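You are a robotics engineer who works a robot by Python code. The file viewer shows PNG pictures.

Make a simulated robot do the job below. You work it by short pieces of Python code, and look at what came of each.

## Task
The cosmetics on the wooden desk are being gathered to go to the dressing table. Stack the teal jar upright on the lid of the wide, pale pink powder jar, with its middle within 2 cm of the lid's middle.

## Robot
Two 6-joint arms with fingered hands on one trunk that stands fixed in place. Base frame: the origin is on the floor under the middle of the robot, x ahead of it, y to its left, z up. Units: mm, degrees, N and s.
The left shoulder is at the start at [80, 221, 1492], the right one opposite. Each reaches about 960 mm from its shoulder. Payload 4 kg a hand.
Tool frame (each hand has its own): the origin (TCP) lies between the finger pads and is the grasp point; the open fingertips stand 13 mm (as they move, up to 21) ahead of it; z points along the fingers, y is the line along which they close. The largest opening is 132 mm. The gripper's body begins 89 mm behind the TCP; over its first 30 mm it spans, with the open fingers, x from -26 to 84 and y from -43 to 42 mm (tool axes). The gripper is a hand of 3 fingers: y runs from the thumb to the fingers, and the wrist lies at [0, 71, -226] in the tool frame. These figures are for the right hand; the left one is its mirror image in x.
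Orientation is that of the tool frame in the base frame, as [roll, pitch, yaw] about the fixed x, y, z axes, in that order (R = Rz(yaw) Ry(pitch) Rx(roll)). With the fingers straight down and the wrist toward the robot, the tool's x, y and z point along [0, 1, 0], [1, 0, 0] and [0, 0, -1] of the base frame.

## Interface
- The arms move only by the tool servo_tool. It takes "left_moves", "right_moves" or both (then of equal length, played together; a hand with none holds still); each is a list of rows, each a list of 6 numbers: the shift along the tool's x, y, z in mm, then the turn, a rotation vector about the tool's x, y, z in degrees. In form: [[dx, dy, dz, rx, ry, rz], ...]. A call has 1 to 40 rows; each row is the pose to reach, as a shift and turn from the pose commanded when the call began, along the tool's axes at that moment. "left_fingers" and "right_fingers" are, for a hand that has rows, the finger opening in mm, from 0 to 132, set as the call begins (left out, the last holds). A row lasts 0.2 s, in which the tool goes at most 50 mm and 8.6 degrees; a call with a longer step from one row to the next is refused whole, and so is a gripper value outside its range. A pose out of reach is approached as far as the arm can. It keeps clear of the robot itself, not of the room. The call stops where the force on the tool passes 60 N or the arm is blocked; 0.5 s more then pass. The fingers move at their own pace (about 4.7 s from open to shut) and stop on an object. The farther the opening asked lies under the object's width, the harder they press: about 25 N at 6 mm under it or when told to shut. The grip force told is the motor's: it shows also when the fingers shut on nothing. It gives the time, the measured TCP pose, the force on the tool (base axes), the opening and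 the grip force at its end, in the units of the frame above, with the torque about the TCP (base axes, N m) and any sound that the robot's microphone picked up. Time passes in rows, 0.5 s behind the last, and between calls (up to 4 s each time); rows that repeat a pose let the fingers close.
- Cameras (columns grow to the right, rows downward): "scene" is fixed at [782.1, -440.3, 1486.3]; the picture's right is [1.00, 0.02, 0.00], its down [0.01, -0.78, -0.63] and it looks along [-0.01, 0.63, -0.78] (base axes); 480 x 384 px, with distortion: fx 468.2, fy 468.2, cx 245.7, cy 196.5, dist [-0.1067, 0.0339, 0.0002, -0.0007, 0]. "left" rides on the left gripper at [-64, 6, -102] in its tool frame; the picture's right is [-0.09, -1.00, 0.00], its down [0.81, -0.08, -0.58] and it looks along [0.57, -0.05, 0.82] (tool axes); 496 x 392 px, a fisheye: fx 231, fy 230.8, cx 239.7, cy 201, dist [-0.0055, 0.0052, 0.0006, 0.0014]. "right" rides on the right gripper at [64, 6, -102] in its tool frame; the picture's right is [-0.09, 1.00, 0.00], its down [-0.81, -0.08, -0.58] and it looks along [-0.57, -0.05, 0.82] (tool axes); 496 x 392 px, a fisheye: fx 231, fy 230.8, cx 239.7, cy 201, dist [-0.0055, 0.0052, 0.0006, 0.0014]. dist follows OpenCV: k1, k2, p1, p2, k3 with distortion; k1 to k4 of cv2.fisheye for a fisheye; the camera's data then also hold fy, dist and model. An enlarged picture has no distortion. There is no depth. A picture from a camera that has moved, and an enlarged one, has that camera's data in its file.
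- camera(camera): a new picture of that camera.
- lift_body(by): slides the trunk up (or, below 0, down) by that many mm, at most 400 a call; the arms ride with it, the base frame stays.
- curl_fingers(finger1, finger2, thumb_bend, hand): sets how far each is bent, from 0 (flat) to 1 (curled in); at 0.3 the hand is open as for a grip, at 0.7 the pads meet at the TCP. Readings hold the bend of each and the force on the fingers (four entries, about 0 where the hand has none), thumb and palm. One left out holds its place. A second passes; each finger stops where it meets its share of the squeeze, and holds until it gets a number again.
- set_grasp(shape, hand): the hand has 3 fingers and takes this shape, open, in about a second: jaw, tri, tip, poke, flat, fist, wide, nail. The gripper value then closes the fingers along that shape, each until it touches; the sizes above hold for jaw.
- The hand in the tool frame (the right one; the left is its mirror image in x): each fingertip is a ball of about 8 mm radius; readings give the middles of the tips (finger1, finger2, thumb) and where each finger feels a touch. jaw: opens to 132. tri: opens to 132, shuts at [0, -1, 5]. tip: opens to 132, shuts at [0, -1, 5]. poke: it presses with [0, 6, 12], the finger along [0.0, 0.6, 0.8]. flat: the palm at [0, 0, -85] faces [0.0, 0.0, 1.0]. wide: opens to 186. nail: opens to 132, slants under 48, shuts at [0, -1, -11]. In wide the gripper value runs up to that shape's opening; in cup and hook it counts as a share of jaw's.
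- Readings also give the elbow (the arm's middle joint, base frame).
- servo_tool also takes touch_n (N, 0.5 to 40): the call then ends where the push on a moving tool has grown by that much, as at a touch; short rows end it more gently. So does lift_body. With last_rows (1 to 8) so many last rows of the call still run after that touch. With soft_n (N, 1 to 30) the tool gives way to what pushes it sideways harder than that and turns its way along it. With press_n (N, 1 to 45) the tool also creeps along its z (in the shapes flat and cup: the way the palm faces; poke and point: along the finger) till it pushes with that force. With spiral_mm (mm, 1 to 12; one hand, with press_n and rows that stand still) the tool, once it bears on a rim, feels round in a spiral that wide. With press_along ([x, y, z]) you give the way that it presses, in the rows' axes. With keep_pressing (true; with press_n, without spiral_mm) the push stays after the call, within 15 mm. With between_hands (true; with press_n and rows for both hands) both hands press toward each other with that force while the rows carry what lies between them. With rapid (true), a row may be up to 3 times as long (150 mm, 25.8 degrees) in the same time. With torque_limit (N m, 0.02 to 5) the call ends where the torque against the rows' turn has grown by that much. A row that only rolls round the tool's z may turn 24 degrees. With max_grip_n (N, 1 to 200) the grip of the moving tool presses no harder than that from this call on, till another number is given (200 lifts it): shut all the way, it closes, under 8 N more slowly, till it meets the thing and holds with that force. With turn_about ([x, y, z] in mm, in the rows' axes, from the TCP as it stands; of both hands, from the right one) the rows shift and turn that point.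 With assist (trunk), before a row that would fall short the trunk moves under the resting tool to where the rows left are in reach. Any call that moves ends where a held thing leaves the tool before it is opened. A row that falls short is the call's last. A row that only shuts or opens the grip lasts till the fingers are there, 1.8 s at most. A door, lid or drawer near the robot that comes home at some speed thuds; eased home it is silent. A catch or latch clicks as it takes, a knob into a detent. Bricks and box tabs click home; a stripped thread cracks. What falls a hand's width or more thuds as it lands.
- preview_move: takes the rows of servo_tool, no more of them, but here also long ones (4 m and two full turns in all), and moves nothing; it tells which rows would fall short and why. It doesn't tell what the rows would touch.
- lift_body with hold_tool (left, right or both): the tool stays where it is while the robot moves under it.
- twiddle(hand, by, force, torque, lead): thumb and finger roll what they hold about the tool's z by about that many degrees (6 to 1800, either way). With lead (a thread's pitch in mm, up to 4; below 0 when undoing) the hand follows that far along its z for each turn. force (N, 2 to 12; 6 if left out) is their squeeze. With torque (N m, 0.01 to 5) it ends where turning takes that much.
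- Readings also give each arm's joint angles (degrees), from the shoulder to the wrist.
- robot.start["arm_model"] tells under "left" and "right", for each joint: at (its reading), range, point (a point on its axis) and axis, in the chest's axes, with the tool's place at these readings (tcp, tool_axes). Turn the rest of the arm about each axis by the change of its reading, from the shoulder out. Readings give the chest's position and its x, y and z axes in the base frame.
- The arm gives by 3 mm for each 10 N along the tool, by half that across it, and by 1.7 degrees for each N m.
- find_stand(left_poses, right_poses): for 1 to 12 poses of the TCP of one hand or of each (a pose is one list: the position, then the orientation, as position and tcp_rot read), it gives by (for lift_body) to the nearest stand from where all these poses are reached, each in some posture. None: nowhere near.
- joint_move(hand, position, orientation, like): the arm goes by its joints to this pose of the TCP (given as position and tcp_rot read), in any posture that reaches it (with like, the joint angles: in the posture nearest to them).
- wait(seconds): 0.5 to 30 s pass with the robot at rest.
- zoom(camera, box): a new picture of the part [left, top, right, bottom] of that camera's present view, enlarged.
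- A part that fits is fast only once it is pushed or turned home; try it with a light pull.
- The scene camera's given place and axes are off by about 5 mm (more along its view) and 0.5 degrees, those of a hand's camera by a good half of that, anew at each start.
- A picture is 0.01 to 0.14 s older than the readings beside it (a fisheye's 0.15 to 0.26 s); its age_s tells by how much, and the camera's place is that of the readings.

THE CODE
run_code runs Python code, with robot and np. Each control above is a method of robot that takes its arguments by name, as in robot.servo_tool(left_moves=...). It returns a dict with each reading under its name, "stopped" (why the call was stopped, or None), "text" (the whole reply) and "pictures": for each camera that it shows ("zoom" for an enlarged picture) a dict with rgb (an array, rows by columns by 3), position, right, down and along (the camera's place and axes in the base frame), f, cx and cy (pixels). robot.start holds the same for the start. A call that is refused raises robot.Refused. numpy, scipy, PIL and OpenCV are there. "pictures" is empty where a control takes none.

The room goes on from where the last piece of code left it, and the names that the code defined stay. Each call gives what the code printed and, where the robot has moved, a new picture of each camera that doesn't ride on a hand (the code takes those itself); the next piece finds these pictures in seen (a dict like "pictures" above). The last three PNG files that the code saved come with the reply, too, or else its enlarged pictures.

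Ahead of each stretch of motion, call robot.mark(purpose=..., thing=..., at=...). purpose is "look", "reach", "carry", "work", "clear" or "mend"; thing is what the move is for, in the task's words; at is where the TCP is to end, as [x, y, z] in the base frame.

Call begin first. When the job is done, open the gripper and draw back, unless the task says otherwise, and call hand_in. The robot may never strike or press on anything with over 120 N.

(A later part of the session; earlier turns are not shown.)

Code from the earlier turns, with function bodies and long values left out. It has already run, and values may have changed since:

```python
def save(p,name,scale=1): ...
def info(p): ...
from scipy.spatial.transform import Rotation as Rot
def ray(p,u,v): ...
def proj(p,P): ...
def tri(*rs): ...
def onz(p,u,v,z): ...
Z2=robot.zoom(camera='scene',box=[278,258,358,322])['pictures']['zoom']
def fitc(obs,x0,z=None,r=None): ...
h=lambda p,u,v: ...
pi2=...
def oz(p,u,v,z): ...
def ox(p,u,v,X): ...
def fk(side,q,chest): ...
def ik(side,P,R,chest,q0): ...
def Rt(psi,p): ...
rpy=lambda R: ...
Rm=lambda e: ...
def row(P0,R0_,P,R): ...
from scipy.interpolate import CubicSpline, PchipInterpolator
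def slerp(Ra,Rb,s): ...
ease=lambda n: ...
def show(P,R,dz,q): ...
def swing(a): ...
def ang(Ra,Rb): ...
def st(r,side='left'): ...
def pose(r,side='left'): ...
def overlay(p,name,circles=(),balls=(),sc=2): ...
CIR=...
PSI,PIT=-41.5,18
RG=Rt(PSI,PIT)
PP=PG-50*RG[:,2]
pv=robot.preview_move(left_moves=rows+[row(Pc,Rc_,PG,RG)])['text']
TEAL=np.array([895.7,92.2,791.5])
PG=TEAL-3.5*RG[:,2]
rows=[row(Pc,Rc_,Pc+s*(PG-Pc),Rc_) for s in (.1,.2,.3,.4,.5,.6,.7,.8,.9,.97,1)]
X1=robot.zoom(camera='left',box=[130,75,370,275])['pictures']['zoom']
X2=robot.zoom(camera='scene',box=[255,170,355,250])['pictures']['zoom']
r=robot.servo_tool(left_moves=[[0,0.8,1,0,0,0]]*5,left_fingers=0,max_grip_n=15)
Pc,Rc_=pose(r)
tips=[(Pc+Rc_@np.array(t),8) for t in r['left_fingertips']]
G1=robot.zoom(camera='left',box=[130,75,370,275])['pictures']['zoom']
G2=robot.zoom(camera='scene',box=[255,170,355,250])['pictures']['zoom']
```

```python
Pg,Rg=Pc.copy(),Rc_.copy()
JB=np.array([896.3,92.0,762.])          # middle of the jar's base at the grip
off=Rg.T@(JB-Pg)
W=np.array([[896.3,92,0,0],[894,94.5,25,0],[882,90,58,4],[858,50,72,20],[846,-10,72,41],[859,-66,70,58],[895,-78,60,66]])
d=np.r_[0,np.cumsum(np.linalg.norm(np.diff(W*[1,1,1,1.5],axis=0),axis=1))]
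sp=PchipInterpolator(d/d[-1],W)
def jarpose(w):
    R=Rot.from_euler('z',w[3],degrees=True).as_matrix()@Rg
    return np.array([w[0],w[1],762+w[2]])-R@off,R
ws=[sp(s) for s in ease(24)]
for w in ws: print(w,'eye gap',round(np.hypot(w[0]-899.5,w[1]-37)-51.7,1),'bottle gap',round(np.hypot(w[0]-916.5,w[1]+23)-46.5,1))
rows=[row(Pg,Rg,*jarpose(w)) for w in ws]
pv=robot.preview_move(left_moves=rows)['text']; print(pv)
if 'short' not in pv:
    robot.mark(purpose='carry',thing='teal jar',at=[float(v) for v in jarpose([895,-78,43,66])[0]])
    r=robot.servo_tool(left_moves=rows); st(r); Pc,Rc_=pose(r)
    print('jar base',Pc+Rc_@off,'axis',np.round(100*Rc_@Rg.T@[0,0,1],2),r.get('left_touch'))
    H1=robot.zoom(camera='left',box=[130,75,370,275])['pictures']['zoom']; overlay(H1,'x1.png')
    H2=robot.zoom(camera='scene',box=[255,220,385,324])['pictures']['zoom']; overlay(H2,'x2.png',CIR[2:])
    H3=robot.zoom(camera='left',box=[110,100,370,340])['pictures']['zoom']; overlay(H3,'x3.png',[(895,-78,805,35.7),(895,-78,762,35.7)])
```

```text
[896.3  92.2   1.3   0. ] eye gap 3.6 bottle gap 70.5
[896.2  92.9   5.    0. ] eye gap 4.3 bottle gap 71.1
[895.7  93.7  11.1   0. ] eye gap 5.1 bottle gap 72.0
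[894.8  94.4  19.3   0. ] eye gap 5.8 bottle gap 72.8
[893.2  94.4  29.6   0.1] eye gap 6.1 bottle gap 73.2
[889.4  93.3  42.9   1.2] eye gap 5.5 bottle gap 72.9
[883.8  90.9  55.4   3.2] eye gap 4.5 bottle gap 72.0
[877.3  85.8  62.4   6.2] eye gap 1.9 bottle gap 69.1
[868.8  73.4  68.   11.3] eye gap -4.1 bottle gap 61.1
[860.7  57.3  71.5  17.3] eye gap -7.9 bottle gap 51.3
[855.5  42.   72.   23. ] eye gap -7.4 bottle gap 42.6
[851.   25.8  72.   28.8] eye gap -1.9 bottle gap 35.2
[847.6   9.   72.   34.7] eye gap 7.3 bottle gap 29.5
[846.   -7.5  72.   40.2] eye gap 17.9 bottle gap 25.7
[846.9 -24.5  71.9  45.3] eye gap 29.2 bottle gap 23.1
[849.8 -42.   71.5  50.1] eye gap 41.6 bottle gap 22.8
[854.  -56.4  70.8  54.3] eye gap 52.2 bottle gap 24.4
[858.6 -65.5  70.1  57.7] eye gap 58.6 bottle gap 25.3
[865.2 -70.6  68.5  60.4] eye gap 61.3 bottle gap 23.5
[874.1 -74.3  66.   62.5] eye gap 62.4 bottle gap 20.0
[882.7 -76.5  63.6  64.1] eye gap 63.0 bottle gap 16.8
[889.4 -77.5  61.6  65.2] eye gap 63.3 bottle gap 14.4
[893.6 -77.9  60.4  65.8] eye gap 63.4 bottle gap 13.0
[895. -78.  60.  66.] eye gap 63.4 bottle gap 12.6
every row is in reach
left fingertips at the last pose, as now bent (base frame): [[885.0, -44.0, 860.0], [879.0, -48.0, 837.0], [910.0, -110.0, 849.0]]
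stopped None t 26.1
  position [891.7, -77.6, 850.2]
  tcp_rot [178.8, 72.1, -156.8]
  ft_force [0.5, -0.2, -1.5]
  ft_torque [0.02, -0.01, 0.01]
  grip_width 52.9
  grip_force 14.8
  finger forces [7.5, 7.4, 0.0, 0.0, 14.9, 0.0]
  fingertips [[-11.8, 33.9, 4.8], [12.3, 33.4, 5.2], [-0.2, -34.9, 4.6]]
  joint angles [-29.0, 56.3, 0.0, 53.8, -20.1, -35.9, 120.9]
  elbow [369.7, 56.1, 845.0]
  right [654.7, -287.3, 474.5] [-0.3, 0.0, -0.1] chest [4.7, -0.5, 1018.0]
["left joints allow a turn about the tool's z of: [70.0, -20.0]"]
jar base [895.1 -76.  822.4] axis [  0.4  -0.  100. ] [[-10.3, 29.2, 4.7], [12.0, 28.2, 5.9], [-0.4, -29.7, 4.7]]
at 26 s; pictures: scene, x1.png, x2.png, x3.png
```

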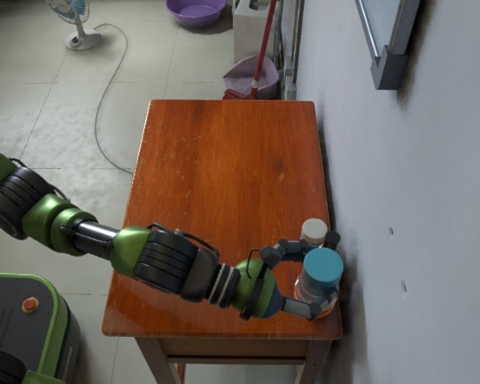

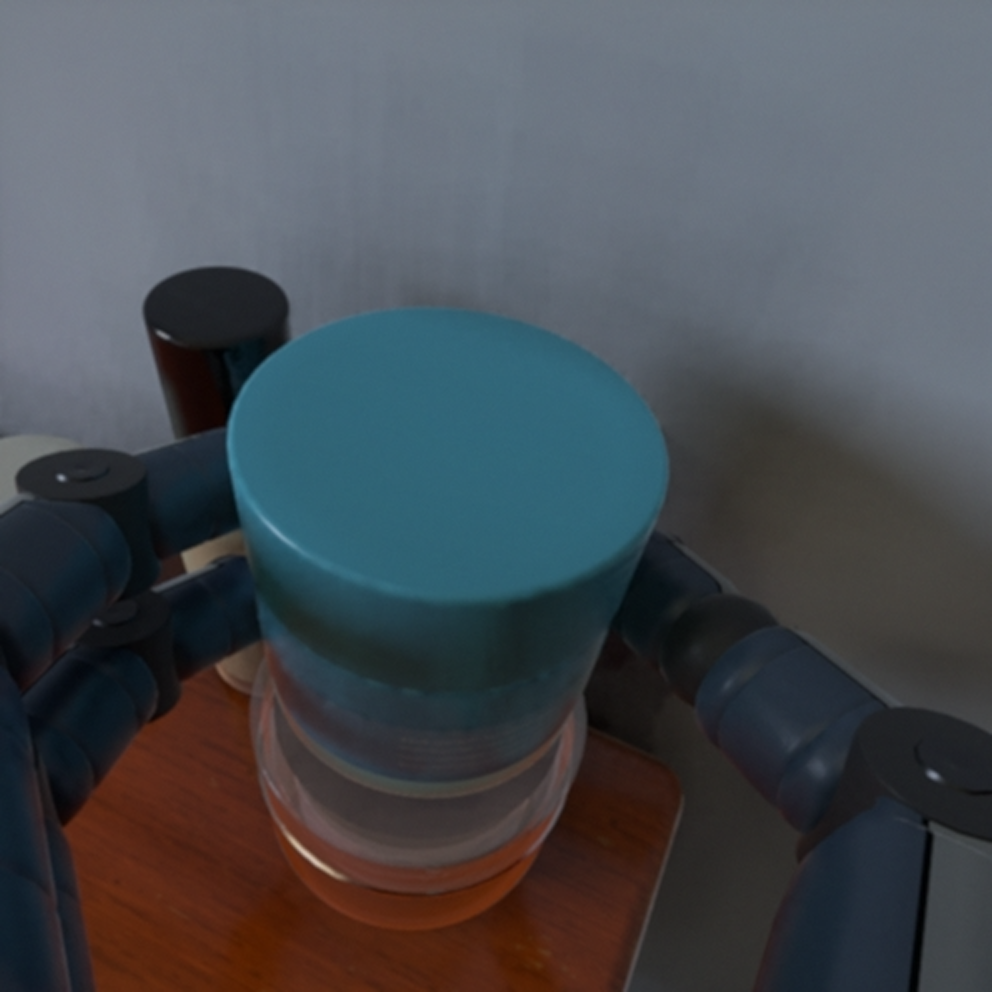

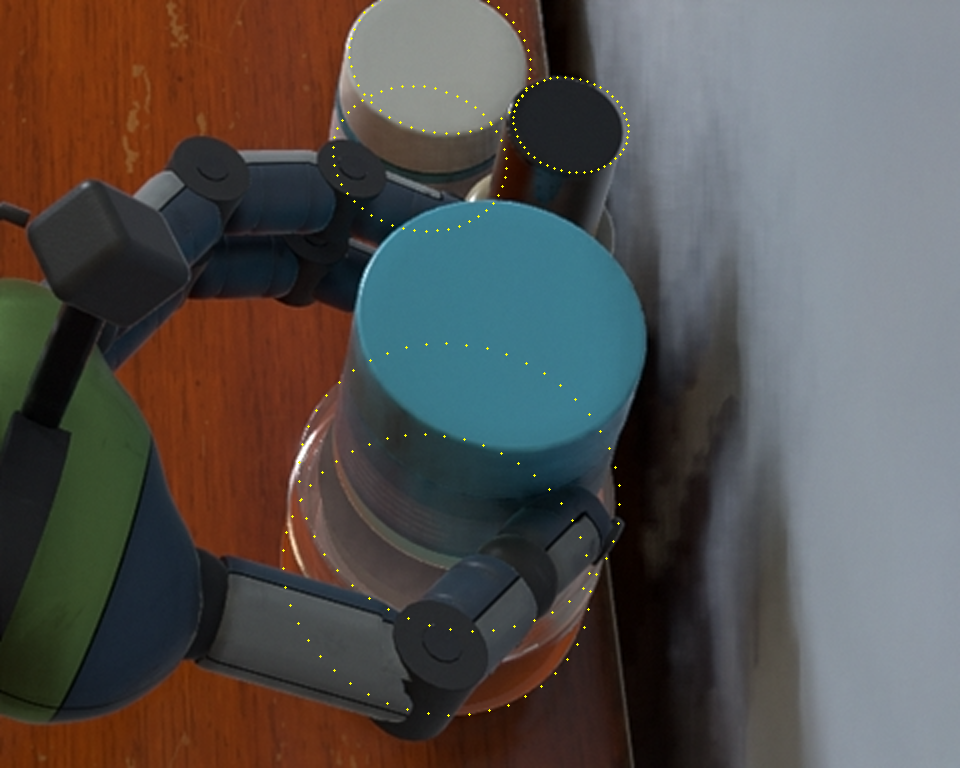

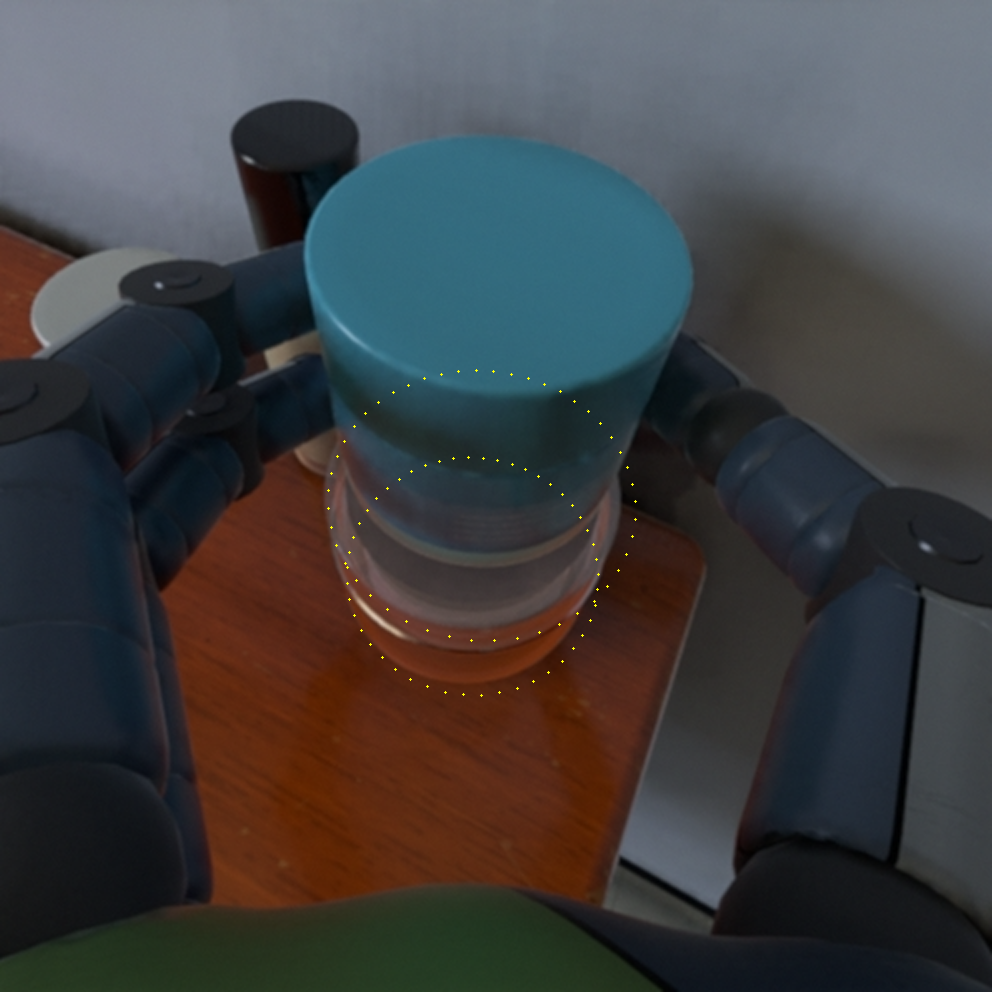

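```python
th=[(357,305),(375,252),(425,211),(490,200),(560,216),(620,268),(646,340),(622,408),(570,443),(515,450),(440,428),(380,372)]
a,_=fitc([(H2,th)],[894,-78,878,29],z=878.4); b,_=fitc([(Z2,pi2)],[894,-78,805,31],z=805.); print(a,b)
dxy=(b-a)[:2]; print(dxy)
if np.linalg.norm(dxy)<5:
    n=12
    rows=[row(Pc,Rc_,Pc+np.r_[dxy*min(1,(i+1)/4),-dz],Rc_) for i,dz in enumerate([3,7,10,12.5,14.5,16,17.5,19,20.5,22,23.5,25])]
    robot.mark(purpose='carry',thing='teal jar',at=[float(v) for v in Pc+np.r_[dxy,-17.5]])
    r=robot.servo_tool(left_moves=rows,touch_n=2.5); st(r); Pc,Rc_=pose(r)
    print('jar base',Pc+Rc_@off,r.get('left_touch'))
    H1=robot.zoom(camera='left',box=[130,75,370,275])['pictures']['zoom']; overlay(H1,'x1.png')
    H2=robot.zoom(camera='scene',box=[255,220,385,324])['pictures']['zoom']; overlay(H2,'x2.png')
```

```text
[893.5 -79.8 878.4  29.6] [893.2 -77.6 805.   31.1]
[-0.3  2.2]
stopped stopped in row 8 (left hand): the force on the tool changed by as much as was asked; the commanded pose now lies on the row's line, as far along as the tool got t 28.2
  position [892.0, -77.1, 835.9]
  tcp_rot [178.8, 72.1, -156.8]
  ft_force [0.1, 0.3, 1.1]
  ft_torque [-0.01, 0.01, 0.01]
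  grip_width 52.9
  grip_force 14.9
  finger forces [7.8, 7.4, 0.0, 0.0, 14.7, 0.1]
  fingertips [[-11.8, 33.9, 4.8], [12.3, 33.4, 5.2], [-0.2, -34.9, 4.6]]
  joint angles [-28.8, 55.3, 0.0, 53.4, -20.6, -34.4, 121.5]
  elbow [368.4, 61.7, 836.1]
  right [654.5, -287.3, 474.7] [0.8, 0.0, 0.3] chest [4.3, -0.4, 1018.0]
["left joints allow a turn about the tool's z of: [70.0, -20.0]", "stopped in row 8 (left hand): the force on the tool changed by as much as was asked; the commanded pose now lies on the row's line, as far along as the tool got"]
jar base [895.4 -75.5 808.1] [[-10.9, 29.2, 5.1], [11.8, 27.4, 5.7], [-0.7, -29.6, 3.7]]
at 28 s; pictures: scene, x1.png, x2.png
```

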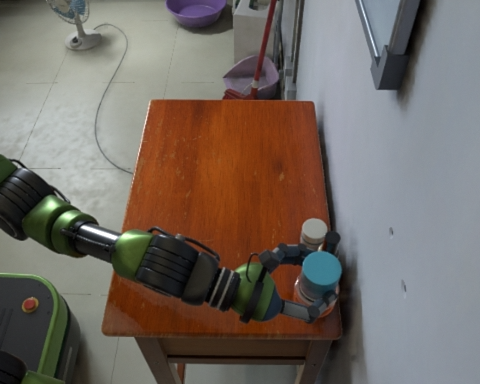

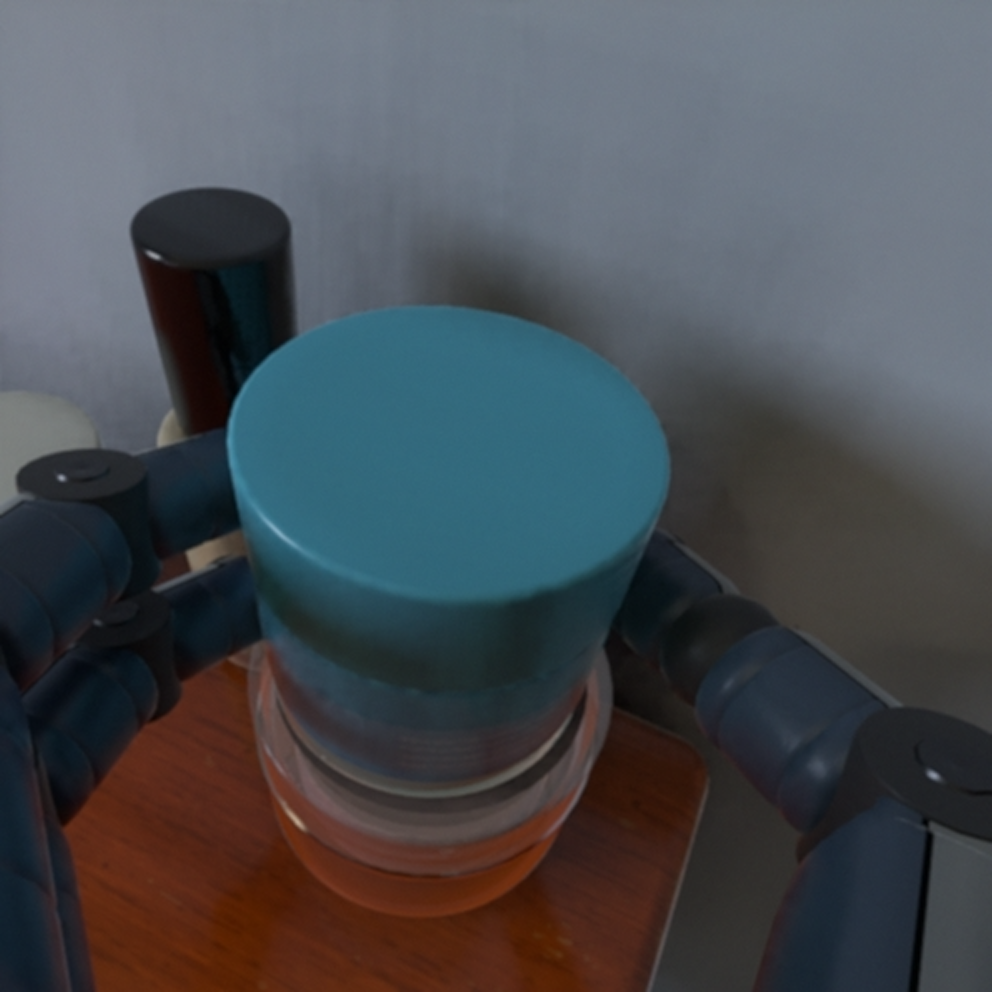

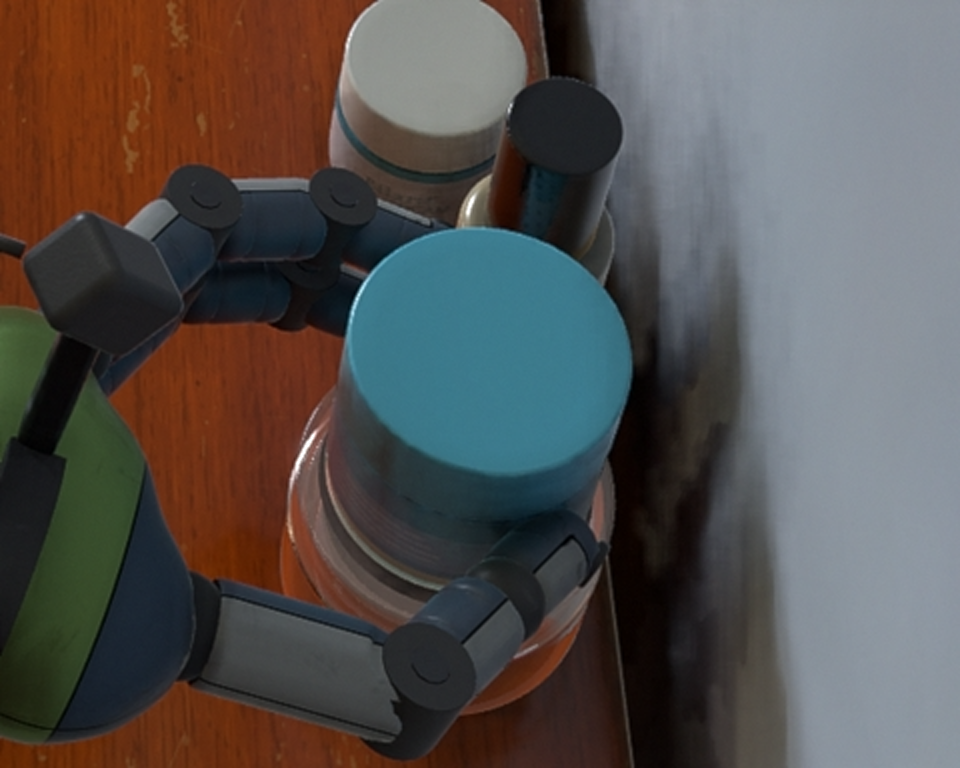

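```python
PE=Pc-115*Rc_[:,2]+[0,0,15]
rows=[row(Pc,Rc_,Pc-115*s*Rc_[:,2]+[0,0,15*s*s],Rc_) for s in ease(9)]
pv=robot.preview_move(left_moves=rows)['text']; print(pv)
if 'short' not in pv:
    robot.mark(purpose='clear',thing='teal jar',at=[float(v) for v in PE])
    r=robot.servo_tool(left_moves=[[0,0,0,0,0,0]]*3,left_fingers=74); st(r)
    if r['left_grip_width']>68 and r['stopped'] is None:
        r=robot.servo_tool(left_moves=rows); st(r); Pc,Rc_=pose(r)
    F1=robot.zoom(camera='left',box=[130,35,330,225])['pictures']['zoom']; overlay(F1,'x1.png')
    F2=robot.zoom(camera='scene',box=[255,216,390,324])['pictures']['zoom']; overlay(F2,'x2.png',CIR[2:])
```

```text
every row is in reach
left fingertips at the last pose, as now bent (base frame): [[786.0, -88.0, 896.0], [779.0, -91.0, 873.0], [810.0, -153.0, 884.0]]
stopped None t 29.7
  position [892.1, -77.1, 835.7]
  tcp_rot [178.5, 72.1, -157.1]
  ft_force [-0.3, 0.1, -0.5]
  ft_torque [0.01, -0.03, 0.02]
  grip_width 72.4
  grip_force 0.1
  finger forces [0.0, 0.0, 0.0, 0.0, 0.0, 0.0]
  fingertips [[-11.7, 45.1, 4.7], [11.9, 44.3, 5.1], [0.2, -46.1, 4.4]]
  joint angles [-28.8, 55.3, 0.0, 53.4, -20.6, -34.5, 121.5]
  elbow [368.4, 61.7, 836.1]
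  right [654.5, -287.3, 474.6] [-0.7, 0.1, -0.3] chest [4.4, -0.5, 1018.0]
["left joints allow a turn about the tool's z of: [70.0, -20.0]"]
stopped None t 32.0
  position [792.0, -122.0, 885.3]
  tcp_rot [178.5, 72.1, -157.1]
  ft_force [-1.2, -0.6, 0.1]
  ft_torque [-0.03, 0.0, 0.01]
  grip_width 72.4
  grip_force 0.0
  finger forces [0.0, 0.0, 0.0, 0.0, 0.1, 0.0]
  fingertips [[-11.7, 45.1, 4.7], [11.9, 44.3, 5.1], [0.2, -46.1, 4.4]]
  joint angles [-37.1, 48.0, 0.0, 76.6, -25.1, -52.1, 122.5]
  elbow [323.7, 37.5, 798.3]
  right [654.4, -287.2, 474.7] [-0.6, 0.4, 0.3] chest [4.2, -0.6, 1018.0]
["left joints allow a turn about the tool's z of: [130.0, -30.0]"]
at 32 s; pictures: scene, x1.png, x2.png
```

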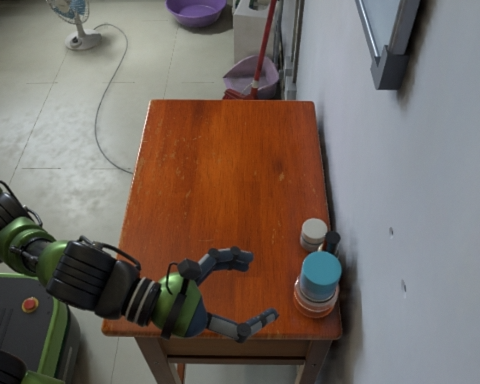

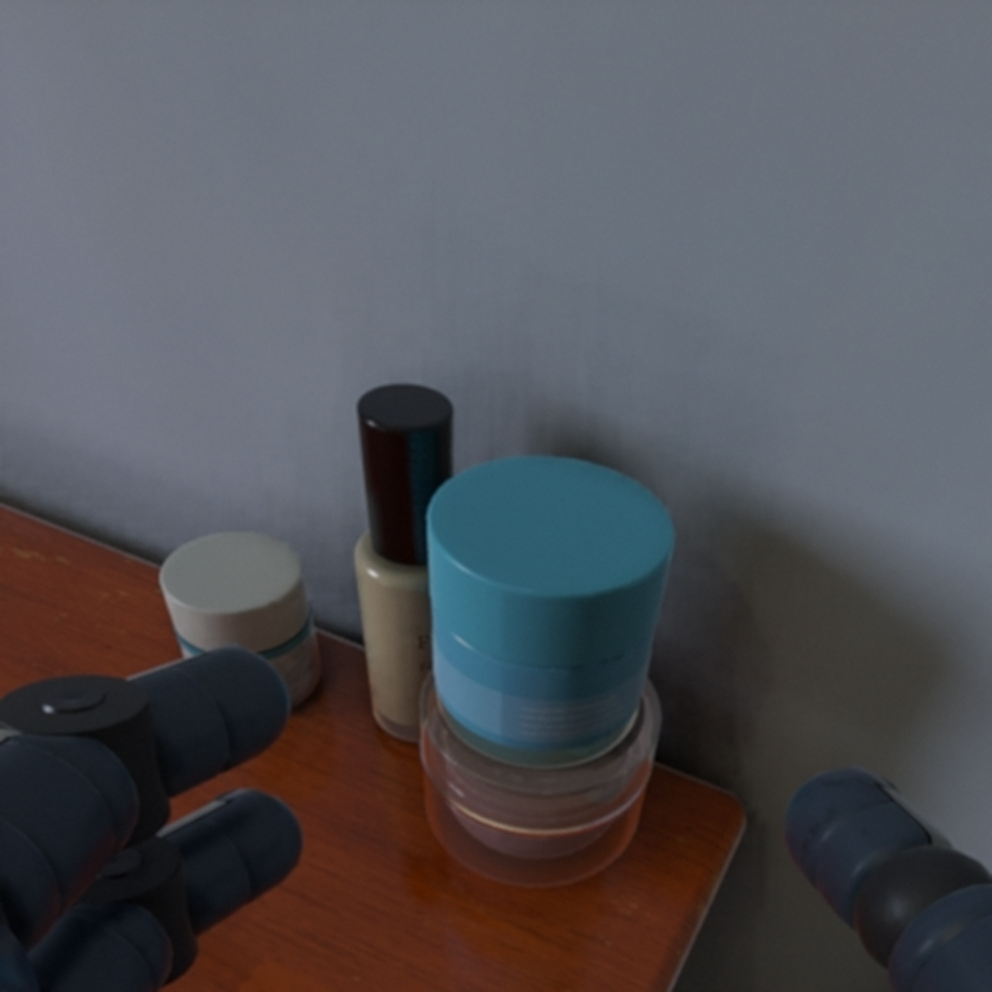

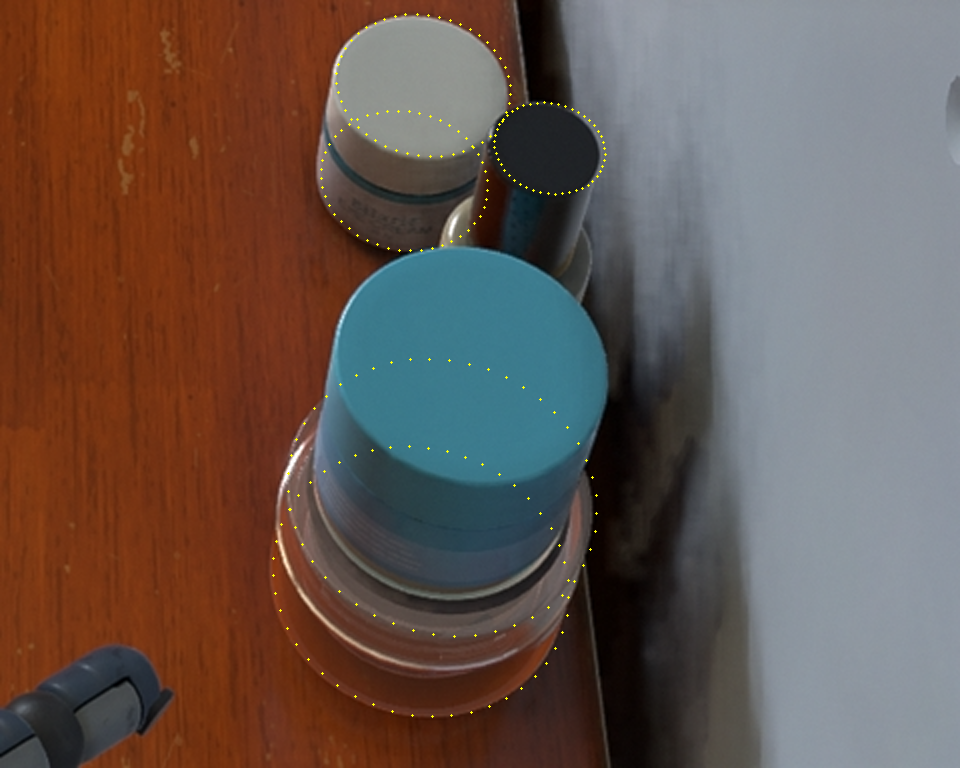

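```python
f2=[(335,345),(355,294),(400,258),(460,247),(530,264),(585,312),(607,380),(585,443),(535,477),(480,484),(410,461),(357,410)]
f1=[(427,515),(450,478),(495,460),(540,456),(600,467),(650,495),(675,535),(655,575),(570,595),(500,583),(450,556)]
a=fitc([(F2,f2),(F1,f1)],[894,-78,862,29])
b=fitc([(F2,[(271,560),(292,635),(350,694),(430,717),(500,701),(548,655)]),(F1,[(428,820),(460,862),(530,885),(595,870),(635,830)])],[894,-78,762,36])
print('teal top',a,'powder base',b,'offset mm',np.linalg.norm(a[0][:2]-b[0][:2]))
```

```text
teal top (array([893.4, -75.4, 862.6,  29.4]), 1.08) powder base (array([894.1, -76.2, 762.4,  36.2]), 1.19) offset mm 1.0484503324935892
at 32 s; pictures: none, as the robot has not moved
```

Request:
hand_in()

```text
Handed in.
```

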